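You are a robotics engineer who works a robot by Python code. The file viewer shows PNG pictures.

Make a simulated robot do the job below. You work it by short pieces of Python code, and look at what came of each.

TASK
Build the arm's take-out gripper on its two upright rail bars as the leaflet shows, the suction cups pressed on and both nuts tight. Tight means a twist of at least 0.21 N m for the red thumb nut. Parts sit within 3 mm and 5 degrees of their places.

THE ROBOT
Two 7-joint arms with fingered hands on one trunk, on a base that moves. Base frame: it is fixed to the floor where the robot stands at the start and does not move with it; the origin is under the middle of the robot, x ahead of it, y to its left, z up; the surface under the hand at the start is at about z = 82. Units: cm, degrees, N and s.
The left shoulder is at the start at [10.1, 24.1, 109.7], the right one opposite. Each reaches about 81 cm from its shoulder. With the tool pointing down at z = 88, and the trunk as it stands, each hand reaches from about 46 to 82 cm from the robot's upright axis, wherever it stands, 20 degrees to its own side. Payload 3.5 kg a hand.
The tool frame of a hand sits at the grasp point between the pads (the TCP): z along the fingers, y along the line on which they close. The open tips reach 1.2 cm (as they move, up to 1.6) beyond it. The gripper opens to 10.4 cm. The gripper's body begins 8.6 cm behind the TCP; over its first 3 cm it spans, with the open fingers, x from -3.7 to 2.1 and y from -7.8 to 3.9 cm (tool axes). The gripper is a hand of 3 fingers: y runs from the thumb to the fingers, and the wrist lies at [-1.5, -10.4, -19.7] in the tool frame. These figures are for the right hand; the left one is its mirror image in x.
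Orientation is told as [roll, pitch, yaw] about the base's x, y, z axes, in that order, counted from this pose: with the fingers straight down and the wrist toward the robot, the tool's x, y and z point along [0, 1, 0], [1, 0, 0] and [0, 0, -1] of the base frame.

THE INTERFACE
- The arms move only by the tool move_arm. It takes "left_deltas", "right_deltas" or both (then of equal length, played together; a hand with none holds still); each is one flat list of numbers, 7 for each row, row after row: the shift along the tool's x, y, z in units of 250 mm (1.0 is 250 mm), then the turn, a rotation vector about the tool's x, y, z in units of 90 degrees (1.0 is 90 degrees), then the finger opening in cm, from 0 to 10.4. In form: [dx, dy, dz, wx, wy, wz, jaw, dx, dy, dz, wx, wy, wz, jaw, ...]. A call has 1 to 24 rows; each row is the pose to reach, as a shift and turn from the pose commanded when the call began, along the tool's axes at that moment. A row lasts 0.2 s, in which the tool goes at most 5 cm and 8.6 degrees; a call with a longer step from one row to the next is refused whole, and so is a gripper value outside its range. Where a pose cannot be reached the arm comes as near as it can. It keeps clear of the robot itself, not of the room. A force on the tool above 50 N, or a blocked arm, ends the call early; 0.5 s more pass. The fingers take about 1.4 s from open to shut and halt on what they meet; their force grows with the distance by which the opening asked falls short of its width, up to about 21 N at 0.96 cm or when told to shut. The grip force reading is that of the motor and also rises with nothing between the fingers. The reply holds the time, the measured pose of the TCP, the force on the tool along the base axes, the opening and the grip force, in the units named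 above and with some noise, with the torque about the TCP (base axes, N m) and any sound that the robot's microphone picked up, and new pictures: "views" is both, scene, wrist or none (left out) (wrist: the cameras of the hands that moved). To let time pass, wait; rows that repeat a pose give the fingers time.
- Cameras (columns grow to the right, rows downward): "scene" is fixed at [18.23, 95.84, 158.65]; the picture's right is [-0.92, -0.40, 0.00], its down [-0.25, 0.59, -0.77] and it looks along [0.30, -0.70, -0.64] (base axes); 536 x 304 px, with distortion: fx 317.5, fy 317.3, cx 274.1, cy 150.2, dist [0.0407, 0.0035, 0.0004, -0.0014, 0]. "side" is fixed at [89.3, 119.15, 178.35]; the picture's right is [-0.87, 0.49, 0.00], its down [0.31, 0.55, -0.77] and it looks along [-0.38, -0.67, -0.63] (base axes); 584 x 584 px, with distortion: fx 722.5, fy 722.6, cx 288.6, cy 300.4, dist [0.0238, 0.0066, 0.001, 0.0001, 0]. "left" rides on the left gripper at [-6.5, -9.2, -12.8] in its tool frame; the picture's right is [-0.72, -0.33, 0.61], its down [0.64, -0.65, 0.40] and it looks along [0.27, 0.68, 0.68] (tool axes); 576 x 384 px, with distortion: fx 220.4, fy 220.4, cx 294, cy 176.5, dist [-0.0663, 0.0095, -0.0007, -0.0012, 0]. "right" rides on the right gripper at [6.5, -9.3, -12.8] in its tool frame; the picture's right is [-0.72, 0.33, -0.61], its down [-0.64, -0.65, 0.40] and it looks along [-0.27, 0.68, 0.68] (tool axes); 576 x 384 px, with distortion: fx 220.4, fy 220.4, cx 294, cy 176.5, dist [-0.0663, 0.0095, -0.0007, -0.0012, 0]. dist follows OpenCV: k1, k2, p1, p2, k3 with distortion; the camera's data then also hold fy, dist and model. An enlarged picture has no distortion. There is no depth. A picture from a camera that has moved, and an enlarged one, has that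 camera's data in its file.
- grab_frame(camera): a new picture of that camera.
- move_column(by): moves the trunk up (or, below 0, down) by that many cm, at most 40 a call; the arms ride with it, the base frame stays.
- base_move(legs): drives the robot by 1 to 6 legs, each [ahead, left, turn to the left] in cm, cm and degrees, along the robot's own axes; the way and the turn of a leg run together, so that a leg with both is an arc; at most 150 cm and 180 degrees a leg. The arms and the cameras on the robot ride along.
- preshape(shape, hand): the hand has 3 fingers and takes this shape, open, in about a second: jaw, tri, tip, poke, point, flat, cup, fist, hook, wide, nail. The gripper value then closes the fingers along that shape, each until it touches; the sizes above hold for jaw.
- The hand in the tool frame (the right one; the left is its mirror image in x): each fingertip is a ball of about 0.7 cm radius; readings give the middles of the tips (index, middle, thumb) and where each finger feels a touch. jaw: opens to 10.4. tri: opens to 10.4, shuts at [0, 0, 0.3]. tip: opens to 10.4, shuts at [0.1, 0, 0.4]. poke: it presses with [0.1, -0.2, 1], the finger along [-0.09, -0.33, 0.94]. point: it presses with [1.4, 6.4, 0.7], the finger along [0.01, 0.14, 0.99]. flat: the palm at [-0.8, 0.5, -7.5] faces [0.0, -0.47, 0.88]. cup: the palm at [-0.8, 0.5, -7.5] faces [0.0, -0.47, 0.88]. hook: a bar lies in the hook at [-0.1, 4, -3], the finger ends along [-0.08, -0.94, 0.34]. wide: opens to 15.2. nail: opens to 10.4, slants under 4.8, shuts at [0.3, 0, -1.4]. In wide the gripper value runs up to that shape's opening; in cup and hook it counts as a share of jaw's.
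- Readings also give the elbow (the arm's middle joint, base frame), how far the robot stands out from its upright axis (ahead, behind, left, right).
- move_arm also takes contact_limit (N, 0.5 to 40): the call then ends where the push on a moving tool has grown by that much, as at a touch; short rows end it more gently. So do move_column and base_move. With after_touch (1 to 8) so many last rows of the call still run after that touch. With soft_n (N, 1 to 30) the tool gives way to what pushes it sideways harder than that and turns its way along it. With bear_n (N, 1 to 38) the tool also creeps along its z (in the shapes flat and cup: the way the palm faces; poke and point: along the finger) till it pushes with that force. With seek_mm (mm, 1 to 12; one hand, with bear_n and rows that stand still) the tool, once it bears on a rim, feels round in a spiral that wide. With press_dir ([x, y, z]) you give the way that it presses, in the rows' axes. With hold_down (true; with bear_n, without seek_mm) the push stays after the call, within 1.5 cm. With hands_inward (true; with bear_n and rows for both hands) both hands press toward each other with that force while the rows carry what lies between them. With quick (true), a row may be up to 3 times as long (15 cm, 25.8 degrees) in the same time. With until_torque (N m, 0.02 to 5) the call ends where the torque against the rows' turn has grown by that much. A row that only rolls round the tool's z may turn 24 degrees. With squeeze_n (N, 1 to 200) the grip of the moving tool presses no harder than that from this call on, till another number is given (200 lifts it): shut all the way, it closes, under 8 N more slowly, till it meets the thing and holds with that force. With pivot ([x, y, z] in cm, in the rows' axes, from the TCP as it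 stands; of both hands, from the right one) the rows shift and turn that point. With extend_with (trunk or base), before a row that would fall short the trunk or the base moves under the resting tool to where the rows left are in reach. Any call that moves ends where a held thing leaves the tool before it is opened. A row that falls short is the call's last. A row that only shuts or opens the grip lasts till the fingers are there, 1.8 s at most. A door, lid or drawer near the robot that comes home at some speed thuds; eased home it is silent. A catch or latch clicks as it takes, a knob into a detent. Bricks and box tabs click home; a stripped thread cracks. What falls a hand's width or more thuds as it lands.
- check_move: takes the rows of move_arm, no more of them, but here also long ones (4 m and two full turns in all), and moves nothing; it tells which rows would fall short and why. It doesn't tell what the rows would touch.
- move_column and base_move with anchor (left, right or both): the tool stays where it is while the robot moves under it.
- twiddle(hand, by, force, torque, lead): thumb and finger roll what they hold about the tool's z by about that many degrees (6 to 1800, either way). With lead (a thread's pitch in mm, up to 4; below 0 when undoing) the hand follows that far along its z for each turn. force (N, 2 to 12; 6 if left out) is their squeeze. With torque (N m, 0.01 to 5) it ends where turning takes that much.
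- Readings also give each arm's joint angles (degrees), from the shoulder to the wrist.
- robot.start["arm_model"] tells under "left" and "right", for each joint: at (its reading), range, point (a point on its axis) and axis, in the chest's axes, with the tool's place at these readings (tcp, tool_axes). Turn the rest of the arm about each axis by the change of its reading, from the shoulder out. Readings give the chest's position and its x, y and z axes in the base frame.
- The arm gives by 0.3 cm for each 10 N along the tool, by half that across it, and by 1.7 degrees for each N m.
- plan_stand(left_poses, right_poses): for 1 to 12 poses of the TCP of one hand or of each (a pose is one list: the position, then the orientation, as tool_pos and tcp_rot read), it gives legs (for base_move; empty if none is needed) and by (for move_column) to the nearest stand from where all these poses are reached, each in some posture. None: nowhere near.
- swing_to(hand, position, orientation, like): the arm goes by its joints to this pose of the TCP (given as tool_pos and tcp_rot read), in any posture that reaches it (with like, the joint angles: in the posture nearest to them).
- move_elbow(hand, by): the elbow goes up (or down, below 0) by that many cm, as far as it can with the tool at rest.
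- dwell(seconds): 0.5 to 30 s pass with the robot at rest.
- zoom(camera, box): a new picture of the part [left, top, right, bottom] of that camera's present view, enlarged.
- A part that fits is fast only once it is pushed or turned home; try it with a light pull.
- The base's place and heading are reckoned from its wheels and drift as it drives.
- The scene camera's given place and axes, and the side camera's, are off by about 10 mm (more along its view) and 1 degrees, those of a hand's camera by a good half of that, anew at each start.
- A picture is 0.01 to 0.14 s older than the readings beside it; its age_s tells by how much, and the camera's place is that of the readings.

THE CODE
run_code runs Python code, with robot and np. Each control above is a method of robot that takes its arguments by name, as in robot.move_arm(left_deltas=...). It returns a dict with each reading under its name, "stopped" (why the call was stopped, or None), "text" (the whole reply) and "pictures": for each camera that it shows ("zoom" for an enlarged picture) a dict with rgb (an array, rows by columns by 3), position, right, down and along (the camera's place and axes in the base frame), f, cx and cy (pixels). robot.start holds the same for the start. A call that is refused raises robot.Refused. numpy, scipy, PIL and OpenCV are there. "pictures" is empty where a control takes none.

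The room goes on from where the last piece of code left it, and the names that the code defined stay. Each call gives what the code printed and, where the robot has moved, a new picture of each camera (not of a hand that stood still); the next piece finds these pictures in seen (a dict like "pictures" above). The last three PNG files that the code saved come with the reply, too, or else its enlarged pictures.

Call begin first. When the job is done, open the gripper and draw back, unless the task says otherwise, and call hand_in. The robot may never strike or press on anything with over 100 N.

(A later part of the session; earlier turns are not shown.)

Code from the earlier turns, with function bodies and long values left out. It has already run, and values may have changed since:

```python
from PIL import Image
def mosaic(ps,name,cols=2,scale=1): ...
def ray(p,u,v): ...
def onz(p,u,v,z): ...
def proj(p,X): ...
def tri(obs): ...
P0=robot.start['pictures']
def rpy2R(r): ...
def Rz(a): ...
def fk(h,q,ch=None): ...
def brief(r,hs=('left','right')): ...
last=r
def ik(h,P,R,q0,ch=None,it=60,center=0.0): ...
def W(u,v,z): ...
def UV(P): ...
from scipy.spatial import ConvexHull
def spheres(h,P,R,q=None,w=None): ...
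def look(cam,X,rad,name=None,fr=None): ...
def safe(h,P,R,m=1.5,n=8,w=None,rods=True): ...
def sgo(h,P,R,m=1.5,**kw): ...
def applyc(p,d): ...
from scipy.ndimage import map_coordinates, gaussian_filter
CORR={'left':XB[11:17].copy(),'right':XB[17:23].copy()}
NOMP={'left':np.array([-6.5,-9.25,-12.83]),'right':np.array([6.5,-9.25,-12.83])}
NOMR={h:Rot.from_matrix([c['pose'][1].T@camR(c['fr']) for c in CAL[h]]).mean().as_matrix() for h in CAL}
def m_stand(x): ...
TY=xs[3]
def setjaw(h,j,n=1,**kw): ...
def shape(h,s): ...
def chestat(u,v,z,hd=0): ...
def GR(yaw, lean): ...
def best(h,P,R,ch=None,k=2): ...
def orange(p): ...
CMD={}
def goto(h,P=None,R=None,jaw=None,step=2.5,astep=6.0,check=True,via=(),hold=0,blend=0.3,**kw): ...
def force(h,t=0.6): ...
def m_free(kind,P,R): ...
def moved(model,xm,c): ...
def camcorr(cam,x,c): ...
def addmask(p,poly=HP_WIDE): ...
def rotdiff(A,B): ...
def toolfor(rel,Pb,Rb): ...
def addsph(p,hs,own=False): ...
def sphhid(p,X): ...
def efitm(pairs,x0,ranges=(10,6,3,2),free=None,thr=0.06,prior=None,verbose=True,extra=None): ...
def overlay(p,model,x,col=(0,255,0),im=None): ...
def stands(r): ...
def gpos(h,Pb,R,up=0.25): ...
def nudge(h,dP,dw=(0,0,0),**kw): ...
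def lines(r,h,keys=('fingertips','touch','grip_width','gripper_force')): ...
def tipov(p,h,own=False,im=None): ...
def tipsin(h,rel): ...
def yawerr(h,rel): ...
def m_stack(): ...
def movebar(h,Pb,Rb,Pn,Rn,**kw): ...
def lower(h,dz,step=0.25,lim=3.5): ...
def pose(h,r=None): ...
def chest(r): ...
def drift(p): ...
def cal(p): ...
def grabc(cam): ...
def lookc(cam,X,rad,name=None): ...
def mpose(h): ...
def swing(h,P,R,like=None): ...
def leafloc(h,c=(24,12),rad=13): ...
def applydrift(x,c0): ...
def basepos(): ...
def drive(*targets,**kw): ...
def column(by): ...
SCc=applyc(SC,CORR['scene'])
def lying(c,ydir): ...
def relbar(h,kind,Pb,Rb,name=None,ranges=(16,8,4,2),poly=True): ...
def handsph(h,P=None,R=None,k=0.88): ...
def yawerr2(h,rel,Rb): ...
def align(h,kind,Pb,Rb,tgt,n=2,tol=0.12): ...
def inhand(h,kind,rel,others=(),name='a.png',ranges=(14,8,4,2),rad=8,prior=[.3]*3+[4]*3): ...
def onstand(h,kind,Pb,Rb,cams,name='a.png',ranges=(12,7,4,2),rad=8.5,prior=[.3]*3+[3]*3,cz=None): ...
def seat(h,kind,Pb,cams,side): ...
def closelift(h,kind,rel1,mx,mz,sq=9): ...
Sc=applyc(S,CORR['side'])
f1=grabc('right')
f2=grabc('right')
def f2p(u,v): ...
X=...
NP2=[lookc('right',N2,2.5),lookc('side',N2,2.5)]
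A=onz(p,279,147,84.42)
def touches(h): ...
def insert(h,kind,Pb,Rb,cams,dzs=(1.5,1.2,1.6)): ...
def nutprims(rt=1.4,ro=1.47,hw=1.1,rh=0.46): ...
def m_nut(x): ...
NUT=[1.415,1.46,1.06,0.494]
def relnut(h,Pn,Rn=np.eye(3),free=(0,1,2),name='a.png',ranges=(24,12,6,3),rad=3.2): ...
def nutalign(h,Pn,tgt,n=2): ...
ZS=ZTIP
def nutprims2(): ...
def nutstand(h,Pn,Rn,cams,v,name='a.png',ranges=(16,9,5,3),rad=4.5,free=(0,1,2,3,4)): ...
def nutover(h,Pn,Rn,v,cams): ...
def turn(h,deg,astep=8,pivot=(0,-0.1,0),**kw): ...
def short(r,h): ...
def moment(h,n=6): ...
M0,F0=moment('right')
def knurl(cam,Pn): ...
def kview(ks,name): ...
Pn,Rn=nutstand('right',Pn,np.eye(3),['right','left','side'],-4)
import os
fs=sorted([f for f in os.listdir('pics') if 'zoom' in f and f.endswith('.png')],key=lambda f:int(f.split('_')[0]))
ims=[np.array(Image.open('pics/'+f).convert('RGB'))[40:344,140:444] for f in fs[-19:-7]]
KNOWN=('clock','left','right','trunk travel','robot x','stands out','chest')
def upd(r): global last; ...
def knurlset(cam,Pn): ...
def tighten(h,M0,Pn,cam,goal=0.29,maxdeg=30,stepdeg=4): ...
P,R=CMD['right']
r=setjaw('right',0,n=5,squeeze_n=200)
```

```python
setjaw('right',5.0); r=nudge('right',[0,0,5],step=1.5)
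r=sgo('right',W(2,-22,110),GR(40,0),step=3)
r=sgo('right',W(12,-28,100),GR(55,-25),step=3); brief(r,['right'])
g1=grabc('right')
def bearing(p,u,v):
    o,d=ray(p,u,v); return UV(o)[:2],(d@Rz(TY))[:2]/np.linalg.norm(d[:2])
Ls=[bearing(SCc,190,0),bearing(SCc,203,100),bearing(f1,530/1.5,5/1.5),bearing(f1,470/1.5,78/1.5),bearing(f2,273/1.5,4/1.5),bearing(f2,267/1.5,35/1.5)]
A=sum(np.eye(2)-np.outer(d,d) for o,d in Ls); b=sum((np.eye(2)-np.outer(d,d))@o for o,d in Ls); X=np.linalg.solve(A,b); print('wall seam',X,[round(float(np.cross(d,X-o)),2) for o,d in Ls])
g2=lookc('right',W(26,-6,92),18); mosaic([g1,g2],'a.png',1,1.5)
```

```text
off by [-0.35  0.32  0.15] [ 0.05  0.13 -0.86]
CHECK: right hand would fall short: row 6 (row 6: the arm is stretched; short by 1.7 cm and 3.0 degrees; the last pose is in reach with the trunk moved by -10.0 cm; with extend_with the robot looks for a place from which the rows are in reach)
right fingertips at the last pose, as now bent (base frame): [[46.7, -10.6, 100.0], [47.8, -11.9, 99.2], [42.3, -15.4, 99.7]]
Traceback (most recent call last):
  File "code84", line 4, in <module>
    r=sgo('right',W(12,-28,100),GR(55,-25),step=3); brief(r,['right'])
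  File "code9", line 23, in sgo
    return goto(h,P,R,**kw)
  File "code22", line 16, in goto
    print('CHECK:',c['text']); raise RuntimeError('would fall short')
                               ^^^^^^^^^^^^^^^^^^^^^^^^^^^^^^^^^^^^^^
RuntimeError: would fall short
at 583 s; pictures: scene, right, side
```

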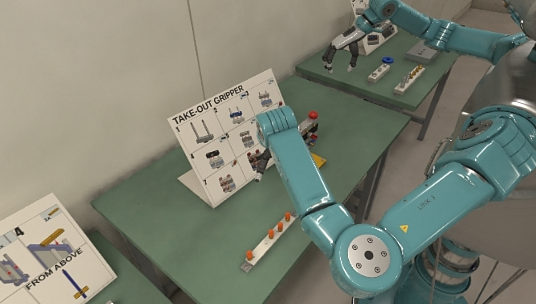

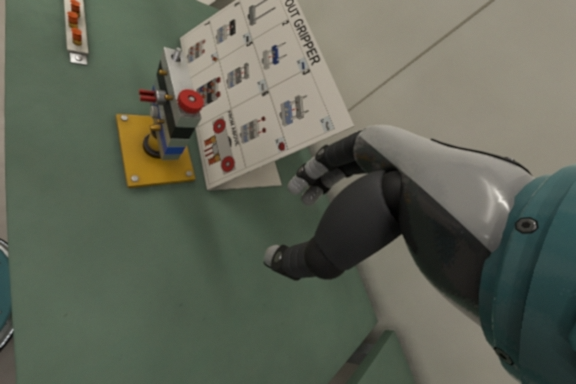

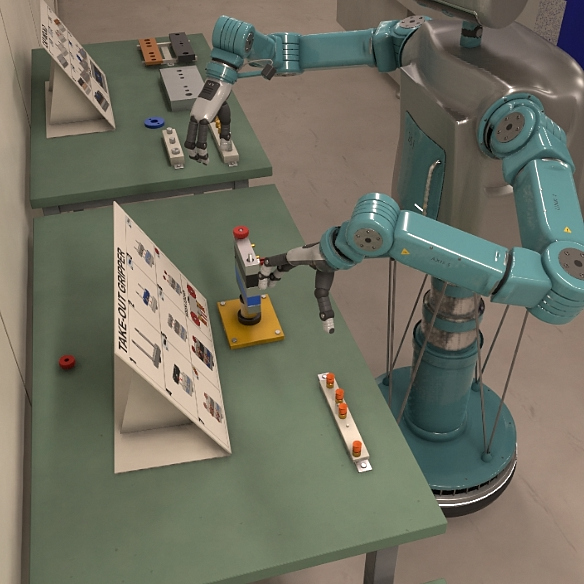

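```python
def bearing(p,u,v):
    o,d=ray(p,u,v); return UV(o)[:2],(d@Rz(TY))[:2]/np.linalg.norm(d[:2])
def camfrom(h,P,rpy):
    R=rpy2R(rpy); q=dict(P0[h]); q['position']=np.array(P)+R@NOMP[h]; M=R@NOMR[h]; q['right'],q['down'],q['along']=M.T; return applyc(q,CORR[h])
gq=camfrom('right',[56.5,-13.1,92.51],[45.1,-0.4,28.9])
Ls=[bearing(SCc,190,0),bearing(SCc,203,100),bearing(f1,530/1.5,5/1.5),bearing(f1,470/1.5,78/1.5),bearing(f2,273/1.5,4/1.5),bearing(gq,333,10),bearing(gq,331,120)]
A=sum(np.eye(2)-np.outer(d,d) for o,d in Ls); b=sum((np.eye(2)-np.outer(d,d))@o for o,d in Ls); X=np.linalg.solve(A,b); print('wall seam',X,[round(float(d[0]*(X-o)[1]-d[1]*(X-o)[0]),2) for o,d in Ls])
for n,uv in [('foot front',(157,225)),('foot back',(279,187)),('prop front',(163,190)),('prop back',(258,160))]: print(n,UV(onz(gq,*uv,82.0)))
o,d=ray(gq,186,36); k=(UV(onz(gq,258,160,82.0))[1]-UV(o)[1])/(d@Rz(TY))[1]; print('prop top',UV(o+d*k))
print('top right corner',UV(tri([(f1,481/1.5,108/1.5),(Sc,113,202),(SCc,271,68)])[0]))
pairs=[(lambda x,k=k:(nutprims(*NUT),np.array(x[:3]),np.eye(3)),p) for k,p in enumerate(NP2)]
xn2=efitm(pairs[1:2],W(36.12,2.93,83.46),free=[0,1],ranges=(16,8,4,2)); print(UV(xn2))
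```

```text
wall seam [45.04  2.77] [0.72, -0.59, -0.22, 0.24, -0.46, 0.08, 0.35]
foot front [ 7.8  -8.44 82.  ]
foot back [ 26.55 -10.45  82.  ]
prop front [ 8.95 -0.78 82.  ]
prop back [26.07 -1.77 82.  ]
prop top [ 20.72  -1.77 103.21]
top right corner [ 22.52 -10.36 108.43]
fit [76.629, 10.095, 83.46] n 92 med 0.27
[36.33  2.95 83.46]
at 583 s; pictures: none, as the robot has not moved
```

```python
Wv=lambda L:np.array([W(*p) for p in L])
SHEET=Wv([(7.4,-8.8,82),(8.2,-8.8,82),(22.0,-10.4,108.5),(22.8,-10.4,108.4),(10.4,33,82),(11.2,33,82),(25.0,31.8,108.5),(25.8,31.8,108.4)])
PROP=Wv([(8.5,-2,82),(26.3,-2.3,82),(21,-2.3,104),(10.5,26,82),(28.3,26,82),(23,26,104)])
EQS=[ConvexHull(SHEET),ConvexHull(PROP)]
def hullpts(H,n=14):
    o=[]
    for s in H.simplices:
        a,b,c=H.points[s]
        for i in range(n+1):
            for j in range(n+1-i): o.append(a+(b-a)*i/n+(c-a)*j/n)
    return np.array(o)
from scipy.spatial import cKDTree
LT=cKDTree(np.vstack([hullpts(H,40) for H in EQS]))
def clear(h,P,R,q=None,w=None,rods=True,ch=None):
    res={}; S_=spheres(h,np.array(P,float),R,None,w)
    if q is not None:
        pts=fk(h,q,ch or chest(last))[2]
        for t in np.linspace(0,1,9): S_.append(('fore',pts[3]*(1-t)+pts[5]*t,6.0))
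        for t in np.linspace(0.3,1,4): S_.append(('upper',pts[1]*(1-t)+pts[3]*t,7.0))
    for n,c,r in S_:
        u=UV(c); d={}
        d['leaf']=LT.query(c)[0]-r
        d['wall']=44-u[0]-r
        if n not in('tip','th','fing'): d['table']=np.hypot(max(0,-18.7-u[0]),max(0,c[2]-82))-r; d['nb']=np.linalg.norm([max(0,-18.7-u[0]),max(0,u[1]+55),max(0,c[2]-89)])-r
        if rods: d['rods']=np.linalg.norm([max(0,u[0]-1.5,-4.3-u[0]),max(0,abs(u[1])-5.6),max(0,c[2]-102)])-r
        for k,x in d.items():
            if k not in res or x<res[k][0]: res[k]=(round(float(x),1),n)
    return res
N2=xn2.copy(); out=[]
for (u,v,z,hd) in [(-39,-14,110,0),(-39,-14,110,20),(-39,-20,110,25),(-38,-22,118,35),(-37,-26,120,45),(-37,-18,120,45),(-39,-22,104,20),(-36,-26,120,60)]:
    ch=chestat(u,v,z,hd)
    for yaw in (10,25,40):
        for ln in (-30,-45):
            R=GR(yaw,ln); P=N2-[0,0,0.3]
            q,e=ik('right',P,R,[80,22,-50,45,105,-79,-19],ch)
            if e<0.1:
                c=clear('right',P,R,q,4.5,ch=ch); out.append((min(x[0] for x in c.values()),(u,v,z,hd),yaw,ln,q.round(0),c))
out.sort(key=lambda x:-x[0])
for o in out[:14]: print(o)
mosaic([look('side',[0,20,85],30),look('scene',[0,20,85],30)],'a.png')
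```

```text
(1.2, (-36, -26, 120, 60), 10, -30, array([ 45.,  59., -50.,  75.,  38., -37.,  88.]), {'leaf': (1.6, 'fore'), 'wall': (1.2, 'fing'), 'rods': (19.6, 'fore'), 'table': (6.2, 'body'), 'nb': (20.8, 'upper')})
(1.0, (-37, -18, 120, 45), 10, -30, array([ 56.,  47., -58.,  67.,  45., -35.,  72.]), {'leaf': (1.0, 'fore'), 'wall': (1.2, 'fing'), 'rods': (18.0, 'fore'), 'table': (6.2, 'body'), 'nb': (21.7, 'upper')})
(1.0, (-39, -22, 104, 20), 10, -30, array([ 96.,   6., -72.,  42.,  61., -48.,  57.]), {'leaf': (1.0, 'fore'), 'wall': (1.2, 'fing'), 'rods': (16.5, 'fore'), 'table': (6.2, 'body'), 'nb': (14.9, 'upper')})
(0.9, (-39, -14, 110, 20), 10, -45, array([ 78.,  20., -63.,  50.,  74., -33.,  44.]), {'leaf': (2.6, 'cam'), 'wall': (0.9, 'fing'), 'rods': (17.6, 'fore'), 'table': (4.5, 'body'), 'nb': (18.4, 'upper')})
(0.9, (-39, -20, 110, 25), 10, -45, array([ 80.,  20., -66.,  48.,  69., -31.,  52.]), {'leaf': (2.6, 'cam'), 'wall': (0.9, 'fing'), 'rods': (18.7, 'fore'), 'table': (4.5, 'body'), 'nb': (17.1, 'upper')})
(0.9, (-38, -22, 118, 35), 10, -45, array([ 67.,  25., -61.,  40.,  75., -22.,  42.]), {'leaf': (2.6, 'cam'), 'wall': (0.9, 'fing'), 'rods': (18.0, 'fore'), 'table': (4.5, 'body'), 'nb': (20.8, 'upper')})
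(0.9, (-37, -26, 120, 45), 10, -45, array([ 59.,  35., -59.,  48.,  61., -19.,  61.]), {'leaf': (2.6, 'cam'), 'wall': (0.9, 'fing'), 'rods': (19.7, 'fore'), 'table': (4.5, 'body'), 'nb': (19.5, 'upper')})
(0.9, (-37, -18, 120, 45), 10, -45, array([ 50.,  48., -54.,  64.,  61., -19.,  62.]), {'leaf': (2.6, 'cam'), 'wall': (0.9, 'fing'), 'rods': (19.7, 'fore'), 'table': (4.5, 'body'), 'nb': (19.5, 'upper')})
(0.9, (-39, -22, 104, 20), 10, -45, array([ 90.,  12., -67.,  49.,  66., -37.,  57.]), {'leaf': (2.6, 'cam'), 'wall': (0.9, 'fing'), 'rods': (19.4, 'fore'), 'table': (4.5, 'body'), 'nb': (13.5, 'upper')})
(0.9, (-36, -26, 120, 60), 10, -45, array([ 32.,  57., -36.,  73.,  41., -21.,  86.]), {'leaf': (2.6, 'cam'), 'wall': (0.9, 'fing'), 'rods': (21.2, 'fore'), 'table': (4.5, 'body'), 'nb': (17.5, 'upper')})
(0.8, (-37, -26, 120, 45), 10, -30, array([ 66.,  33., -65.,  49.,  46., -34.,  70.]), {'leaf': (0.8, 'fore'), 'wall': (1.2, 'fing'), 'rods': (17.7, 'fore'), 'table': (6.2, 'body'), 'nb': (22.5, 'upper')})
(0.7, (-39, -14, 110, 20), 25, -30, array([ 86.,  10., -61.,  28.,  83., -46.,  10.]), {'leaf': (1.7, 'fore'), 'wall': (0.7, 'fing'), 'rods': (13.8, 'upper'), 'table': (6.2, 'body'), 'nb': (23.4, 'upper')})
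(0.7, (-39, -20, 110, 25), 25, -30, array([ 88.,   8., -61.,  23.,  82., -44.,  12.]), {'leaf': (1.9, 'fore'), 'wall': (0.7, 'fing'), 'rods': (14.7, 'upper'), 'table': (6.2, 'body'), 'nb': (21.0, 'upper')})
(0.7, (-37, -26, 120, 45), 25, -30, array([ 68.,  28., -58.,  34.,  79., -32.,  21.]), {'leaf': (2.8, 'fore'), 'wall': (0.7, 'fing'), 'rods': (18.3, 'fore'), 'table': (6.2, 'body'), 'nb': (24.6, 'upper')})
at 583 s; pictures: a.png
```

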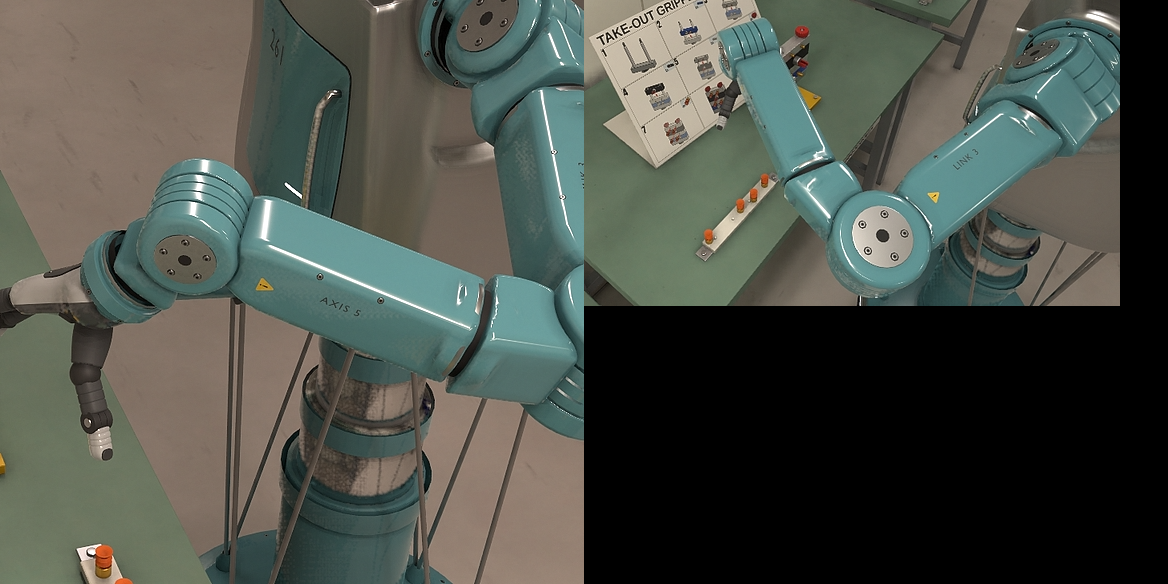

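```python
print('trunk corner',tri([(SCc,386,203),(Sc,345,290)]))
def spin(a):
    r=upd(robot.base_move(legs=[[0,0,float(a)]]))
    for h in('left','right'): CMD[h]=pose(h)
    print('base',UV(basepos()[0]),basepos()[1]-TY,r['stopped']); return r
r=sgo('left',W(-10,30,124),GR(-50,-10),step=4)
shape('right','tip'); setjaw('right',4.6)
r=sgo('right',W(-3,-43,117),GR(0,-20),step=4); brief(r,['right'])
r=column(110-chest(last)[0][2]); r=drive((-39,-15)); r=spin(20)
print(UV(pose('left')[0]),UV(pose('right')[0]))
o=leafloc('left',(20,14),14); o2=leafloc('right',(34,10),8)
```

```text
trunk corner (array([10.34,  8.65, 70.63]), array([2.02, 2.02]))
right pos [26.48, -23.87, 117.04] rot [19.9, -0.2, -15.4] F [0.4, -0.4, -1.4] M [0.02, -0.01, 0.0] w 4.74 gf 0.1 q [73.9, 71.3, -37.7, 109.0, 85.8, -80.6, 40.8]
chest [-43.88 -10.07 110.26] None
base [-39.17 -14.7    0.  ] -0.06418267376035303 None
base [-39.25 -14.52   0.  ] 20.33581732623965 None
[-13.98  37.45 111.27] [ 17.91 -28.48 104.19]
left n 194 rms 0.051000000000000004 true-reported [ 0.47 -0.03 -0.01  0.09  0.09 -0.35]
right n 126 rms 0.159 true-reported [-0.12 -0.34 -0.03 -0.01  0.06 -0.37]
at 595 s; pictures: scene, right, left, side, 1335_zoom.png, 1337_zoom.png
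```

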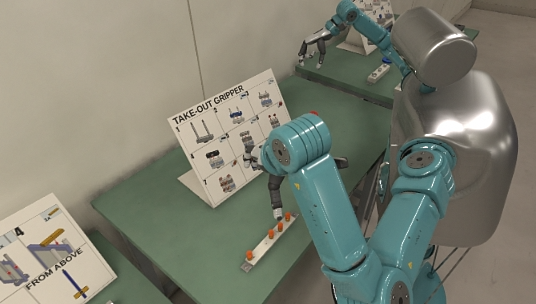

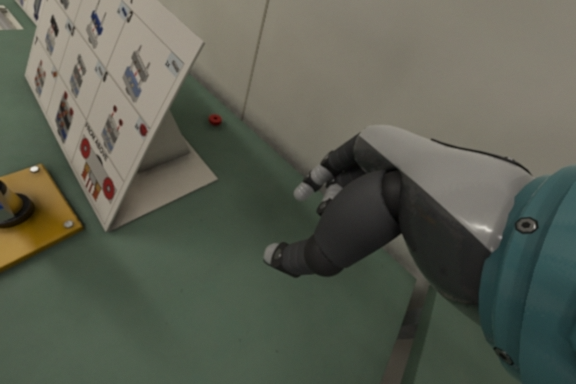

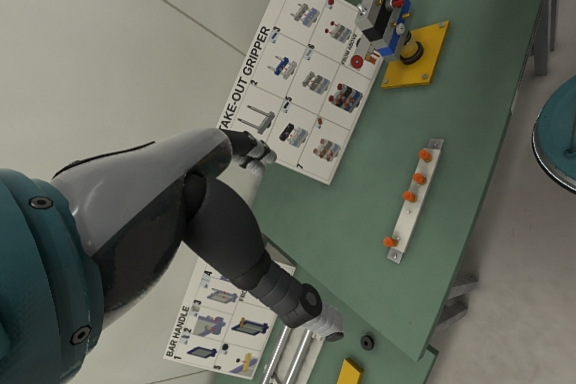

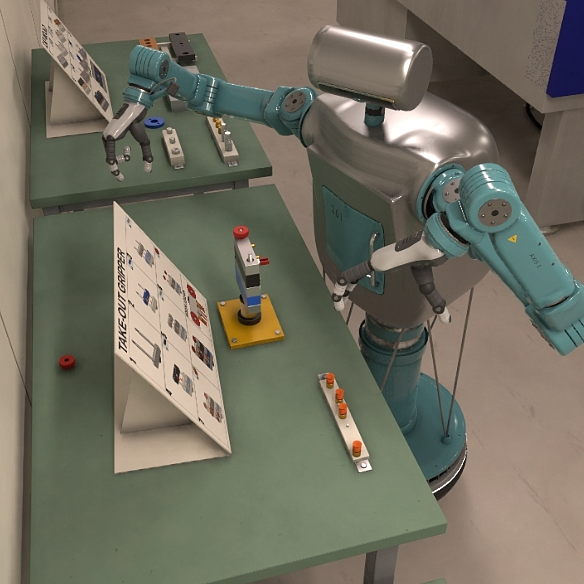

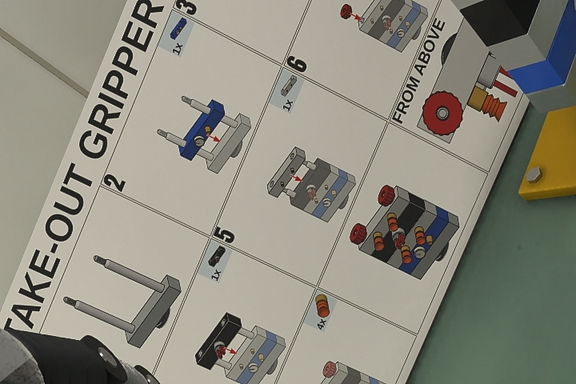

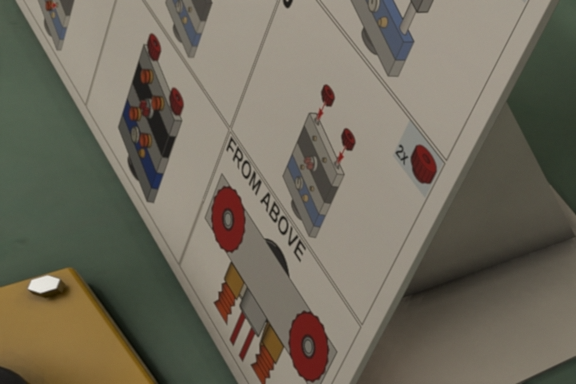

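```python
applydrift(*o2)
Rg=GR(14,-42)
def stage(h,P,R,m=0.8,**kw):
    assert safe(h,np.array(P,float),R,m,n=6)
    r=goto(h,P,R,**kw); Pm,Rm=pose(h); print(UV(Pm),r[h+'_joint angles'],clear(h,Pm,Rm,r[h+'_joint angles'])); return r
r=stage('right',W(31,-20,90),Rg,step=3)
r=stage('right',W(35,-10,88),Rg,step=2,contact_limit=6)
g1=grabc('right'); mosaic([g1,lookc('side',W(35,-8,92),14)],'a.png')
```

```text
[ 30.94 -19.84  89.96] [55.0, 49.6, -26.3, 86.5, 77.8, -58.4, 32.7] {'leaf': (13.2, 'cam'), 'wall': (6.1, 'fing'), 'rods': (26.9, 'cam'), 'table': (7.2, 'upper'), 'nb': (2.0, 'upper')}
[ 34.91 -10.11  87.9 ] [66.0, 32.5, -33.9, 69.5, 67.7, -55.7, 32.3] {'leaf': (6.3, 'cam'), 'wall': (2.2, 'fing'), 'rods': (24.8, 'cam'), 'table': (6.7, 'upper'), 'nb': (9.1, 'upper')}
at 602 s; pictures: scene, right, side, a.png
```

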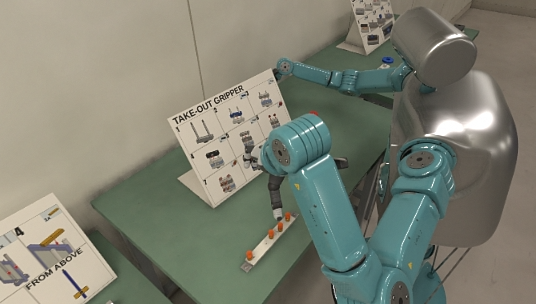

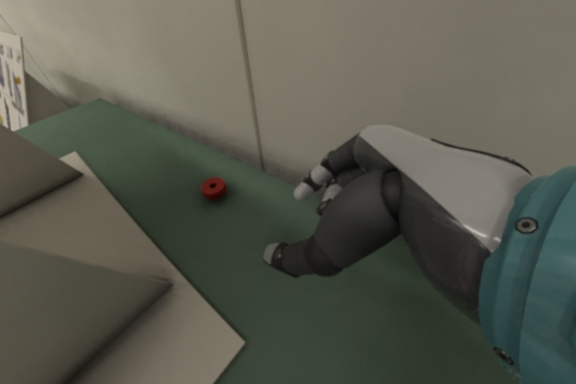

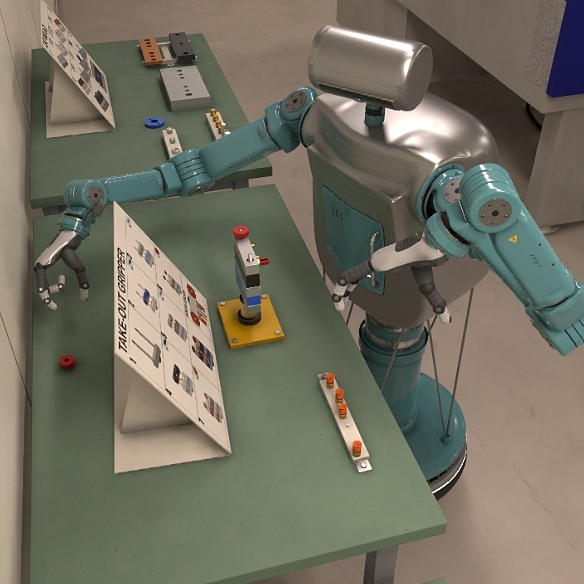

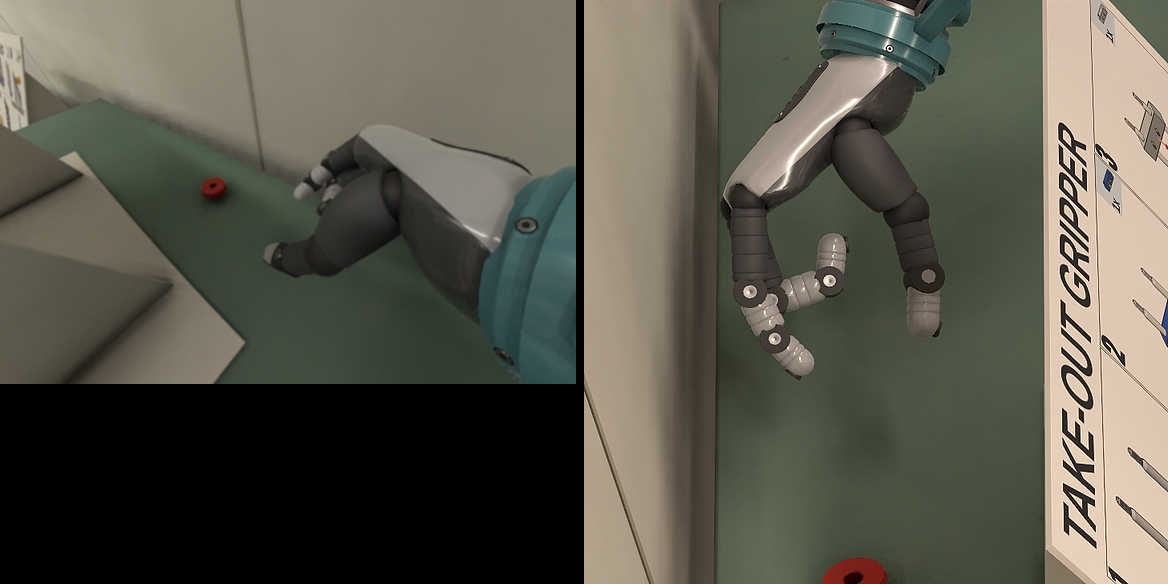

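```python
Ls+=[bearing(g1,241,2),bearing(g1,262,165)]
A=sum(np.eye(2)-np.outer(d,d) for o,d in Ls); b=sum((np.eye(2)-np.outer(d,d))@o for o,d in Ls); print('wall seam',np.linalg.solve(A,b))
upt=Rg.T@[0,0,1.]
tgt=np.array([0,-0.05,0.35])+0.5*upt
Pg=N2-Rg@tgt
r=stage('right',Pg+[0,0,2.8],Rg,m=0.5,step=1.5,contact_limit=5)
reln,Pn=nutalign('right',N2,tgt+Rg.T@[0,0,-0.6],1)
reln,Pn=nutalign('right',Pn,tgt,2)
lines(last,'right'); mosaic([lookc('side',N2,7)],'b.png',1)
```

```text
wall seam [45.11  2.73]
[36.19  2.64 86.05] [76.2, 11.9, -38.5, 44.7, 60.2, -47.7, 30.3] {'leaf': (3.0, 'fore'), 'wall': (0.9, 'fing'), 'rods': (16.0, 'fore'), 'table': (7.7, 'body'), 'nb': (20.7, 'upper')}
fit [-0.455, -0.406, 0.611, 0.0, 0.0, 0.0] n 38 med 0.82
nut in tool [-1.55 -0.28  1.57]
fit [0.208, 0.175, -0.272, 0.0, 0.0, 0.0] n 90 med 0.59
nut in tool [-0.08  0.06  0.63]
fit [-0.002, -0.003, 0.009, 0.0, 0.0, 0.0] n 89 med 0.54
nut in tool [-0.07  0.06  0.62]
fit [-0.006, 0.102, -0.066, 0.0, 0.0, 0.0] n 93 med 0.52
nut in tool [ 0.3  -0.07  0.03]
right_grip_width: 4.73 ; right_gripper_force: 0.1 ; right_fingertips: [[-0.04, 2.93, 0.42], [-0.88, -0.42, -4.73], [0.0, -3.22, 0.33]]
at 610 s; pictures: scene, right, side, a.png, b.png
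```

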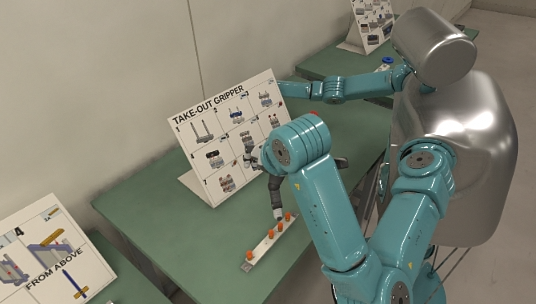

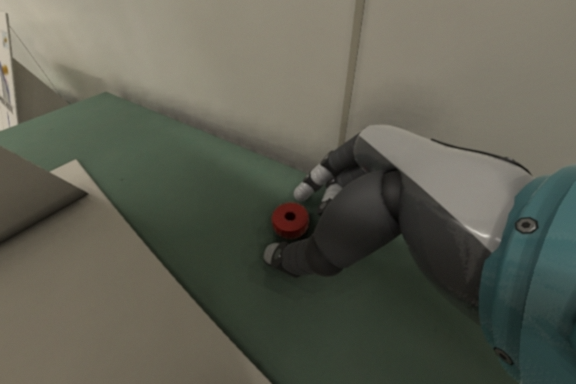

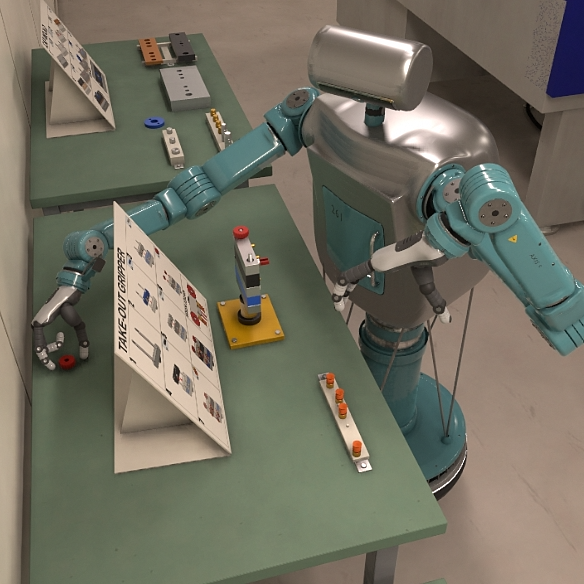

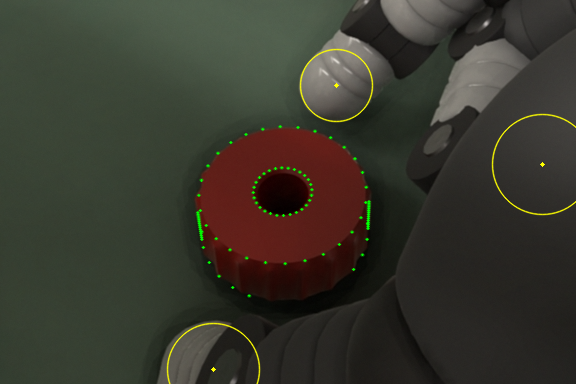

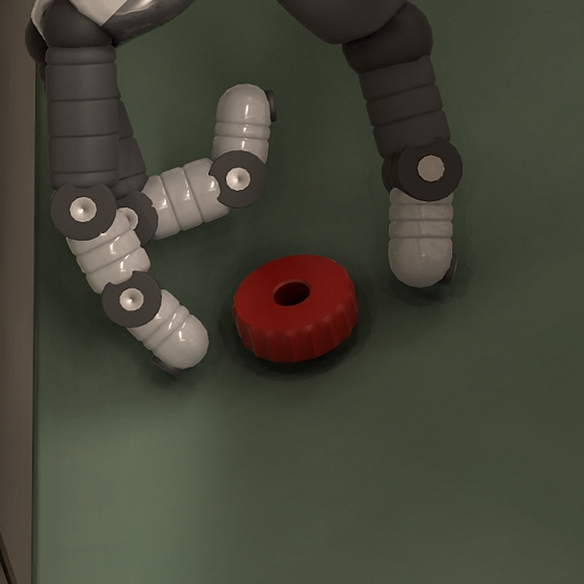

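```python
r=setjaw('right',1.5,n=3,squeeze_n=9); lines(r,'right'); print(touches('right'),r['right_mean force'])
r=nudge('right',[0,0,1.5],step=0.5); lines(r,'right')
P,R=mpose('right'); reln,Pn,Rn=relnut('right',P+R@reln[0],free=(0,1,2,3,4)); print(reln[0],rotdiff(Rn,np.eye(3)))
assert last['right_grip_width']>2
zc=CMD['right'][0][2]
r=stage('right',W(33,-10,zc),CMD['right'][1],m=0.5,step=1.5,contact_limit=5)
r=upd(robot.move_elbow(hand='right',by=8)); CMD['right']=pose('right'); print(UV(fk('right',r['right_joint angles'],chest(r))[2][3]),r['stopped'])
r=stage('right',W(25,-21,zc),CMD['right'][1],m=1.0,step=1.5); lines(r,'right')
P,R=mpose('right'); reln,Pn,Rn=relnut('right',P+R@reln[0],Rn,free=(0,1,2,3,4)); print(reln[0],rotdiff(Rn,np.eye(3)),UV(Pn))
```

```text
right_grip_width: 2.75 ; right_gripper_force: 8.8 ; right_fingertips: [[0.0, 1.82, 0.3], [-0.9, -0.29, -5.56], [-0.05, -2.03, 0.28]] ; right_touch: [[0.02, 1.49, 0.26], -, [0.04, -1.42, 0.3]]
[[0.02, -0.33, -0.04], None, [0.09, 0.61, 0.02]] [0.12, 0.08, 0.04]
right_grip_width: 2.75 ; right_gripper_force: 8.8 ; right_fingertips: [[0.0, 1.82, 0.3], [-0.86, -0.19, -5.81], [-0.05, -2.03, 0.28]] ; right_touch: [[-0.07, 1.48, 0.23], -, [0.15, -1.45, 0.28]]
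fit [-0.074, -0.007, -0.064, 0.018, 2.465, 0.0] n 82 med 0.22
[ 0.22 -0.11  0.06] [0.02 2.47 0.  ]
[ 33.12 -10.08  84.91] [60.7, 34.0, -34.3, 74.1, 66.4, -52.5, 34.3] {'leaf': (6.3, 'cam'), 'wall': (4.0, 'fing'), 'rods': (23.1, 'cam'), 'table': (5.0, 'upper'), 'nb': (7.4, 'upper')}
[  5.49 -44.9  101.77] None
[ 25.11 -20.92  84.95] [73.5, 70.9, -74.6, 100.6, 89.4, -26.3, 42.7] {'leaf': (14.4, 'cam'), 'wall': (12.0, 'fing'), 'rods': (23.7, 'cam'), 'table': (6.7, 'body'), 'nb': (8.4, 'upper')}
right_grip_width: 2.65 ; right_gripper_force: 9.1 ; right_fingertips: [[0.0, 1.82, 0.3], [-0.86, -0.19, -5.81], [-0.05, -2.03, 0.28]] ; right_touch: [[-0.01, 1.39, 0.28], -, [0.02, -1.46, 0.28]]
fit [-0.209, 0.021, 0.125, -1.936, -0.478, 0.0] n 78 med 0.3
[ 0.29 -0.27 -0.1 ] [-1.92  1.99 -0.04] [ 24.68 -20.72  85.14]
at 622 s; pictures: scene, right, side, a.png
```

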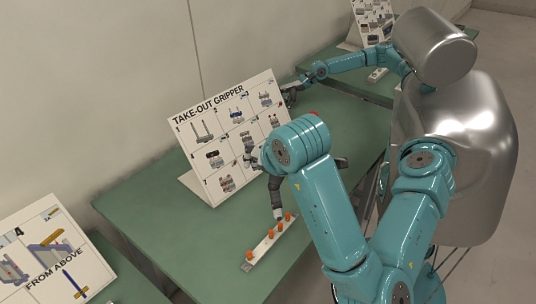

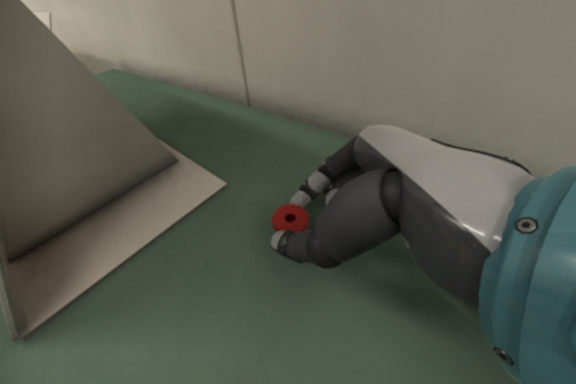

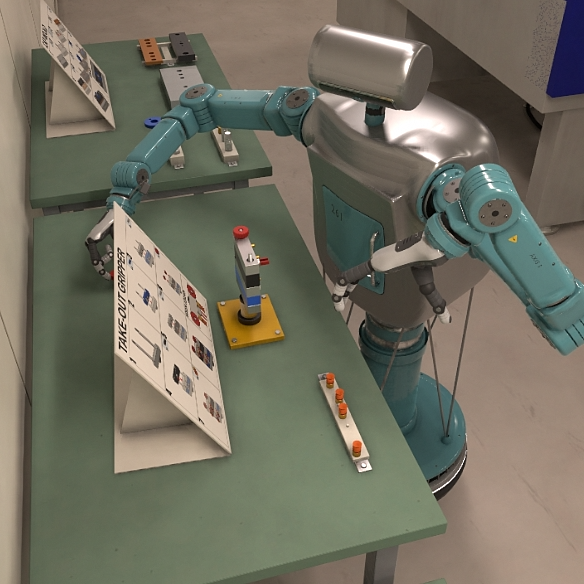

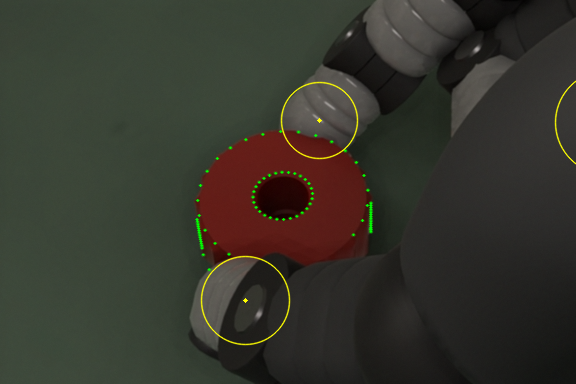

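```python
r=nudge('right',[0,0,-1.0],step=0.4); r=lower('right',1.0,0.1,2.0)
r=setjaw('right',5.0); r=nudge('right',[0,0,5],step=1.2)
Pn=np.r_[Pn[:2],83.46]; Rg=GR(40,0)
r=stage('right',Pn+[0,0,6],Rg,step=2)
shape('right','tri'); setjaw('right',5.0)
r=goto('right',Pn+[0,0,2.5],Rg,step=1.5)
reln,Pn=nutalign('right',Pn,[0,-0.08,0.6],1)
reln,Pn=nutalign('right',Pn,[0,-0.08,-0.15],2)
r=setjaw('right',1.5,n=3,squeeze_n=8); lines(r,'right'); print(touches('right'),r['right_mean force'])
r=nudge('right',[0,0,3],step=0.7); lines(r,'right')
P,R=mpose('right'); reln,Pn,Rn=relnut('right',P+R@reln[0],free=(0,1,2,3,4)); print(reln[0],rotdiff(Rn,np.eye(3)))
```

```text
STOPPED: stopped in row 8 (right hand): the force on the tool changed by as much as was asked; the commanded pose now lies on the row's line, as far along as the tool got
z 83.48 F uvz [0.08 0.28 0.8 ] M [0.   0.   0.01]
[ 24.69 -20.81  89.32] [91.7, 61.7, -76.6, 105.8, 70.2, -60.8, 26.3] {'leaf': (9.8, 'body'), 'wall': (14.4, 'fing'), 'rods': (17.6, 'cam'), 'table': (14.1, 'body'), 'nb': (11.3, 'upper')}
fit [0.075, -0.051, 0.132, 0.0, 0.0, 0.0] n 71 med 0.36
nut in tool [-0.18  0.08  2.4 ]
fit [0.165, -0.123, 0.033, 0.0, 0.0, 0.0] n 74 med 0.31
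nut in tool [-0.04 -0.07  0.59]
fit [0.015, -0.006, -0.029, 0.0, 0.0, 0.0] n 72 med 0.26
nut in tool [-0.05 -0.06  0.62]
fit [-0.253, -0.006, -0.029, 0.0, 0.0, 0.0] n 81 med 0.3
nut in tool [ 0.05 -0.1  -0.18]
right_grip_width: 2.44 ; right_gripper_force: 7.9 ; right_fingertips: [[0.98, 1.9, 0.47], [-0.83, 1.75, 0.44], [-0.02, -1.93, 0.26]] ; right_touch: [[0.67, 1.43, 0.41], [-0.52, 1.28, 0.45], [0.01, -1.37, 0.28]]
[[-0.31, -0.47, -0.06], [0.31, -0.47, 0.01], [0.03, 0.56, 0.02]] [0.3, -0.02, -0.12]
right_grip_width: 2.45 ; right_gripper_force: 8.1 ; right_fingertips: [[0.98, 1.9, 0.47], [-0.83, 1.75, 0.44], [-0.02, -1.93, 0.26]] ; right_touch: [[0.67, 1.38, 0.43], [-0.57, 1.33, 0.46], [0.07, -1.45, 0.3]]
fit [0.052, 0.059, -0.077, -1.274, 0.652, 0.0] n 63 med 0.31
[ 0.01  0.03 -0.1 ] [-1.27  0.65  0.  ]
at 639 s; pictures: scene, right, side, a.png
```

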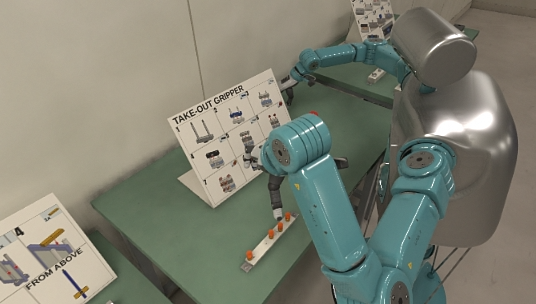

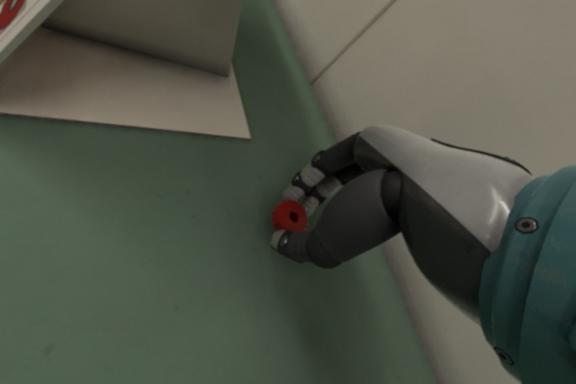

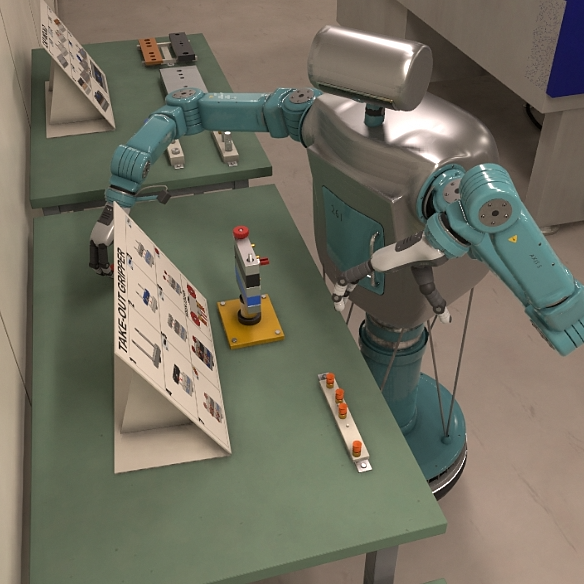

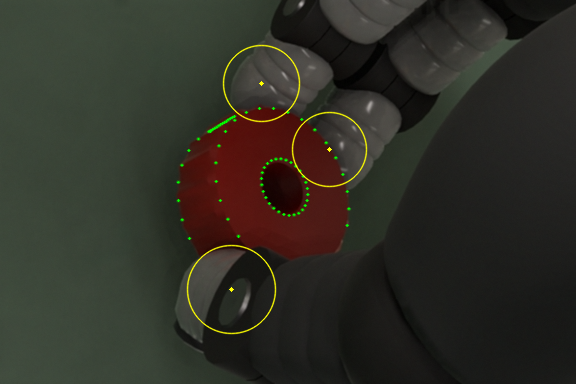

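```python
r=column(13); r=drive((-52,-14.5)); r=spin(-20.2); r=drive((-52,-2))
o=leafloc('left'); o2=leafloc('right',(30,10),10)
if o: applydrift(*o)
r=sgo('left',W(-3,32,104),GR(-65,-20),step=4)
Rg=GR(75,0); reln=(np.array([0,-0.05,0.0]),reln[1])
Pt=W(0,4,ZS+1.6+0.7)-Rg@reln[0]
r=goto('right',Pt,Rg,via=[(W(1,-20,108),Rg),(Pt+[0,0,3],Rg)],step=2.5); brief(r)
P,R=mpose('right'); Pn,Rn=nutstand('right',P+R@reln[0],np.eye(3),['right','left','side'],4,ranges=(24,16,9,5,3))
```

```text
chest [-35.74 -13.5  123.36] None
base [-51.86 -14.71   0.  ] 19.767283809443327 None
base [-51.99 -14.9    0.  ] -0.6327161905566712 None
base [-52.28  -2.05   0.  ] -0.7327161905566726 None
left n 205 rms 0.051000000000000004 true-reported [-0.21  0.35  0.02  0.11 -0.    0.36]
right n 99 rms 0.144 true-reported [ 0.06  0.28 -0.2   0.02 -0.06  0.29]
left pos [45.84, 48.44, 103.81] rot [20.0, -0.2, -79.6] F [-0.1, -0.2, 0.1] M [0.02, -0.01, 0.02] w 13.45 gf 0.1 q [37.1, 64.3, -16.5, 110.1, 82.7, -72.1, -43.4]
right pos [41.49, 20.5, 104.54] rot [0.1, -0.2, 59.8] F [0.4, 0.1, 0.2] M [0.02, 0.04, 0.01] w 2.5 gf 7.7 q [78.3, 7.8, -59.8, 76.5, 74.6, -75.2, -15.2]
fit [-0.329, 0.374, 0.135, -1.474, -1.231, 0.0, 0.289, -0.262, 0.092, 0.165, -0.303, 0.031, -0.17, -0.424, -0.254] n 1186 med 0.47
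nut top uvz [ -0.51   4.3  104.66] axis [-1.57  1.11 57.27]
at 653 s; pictures: scene, right, left, side, a.png
```

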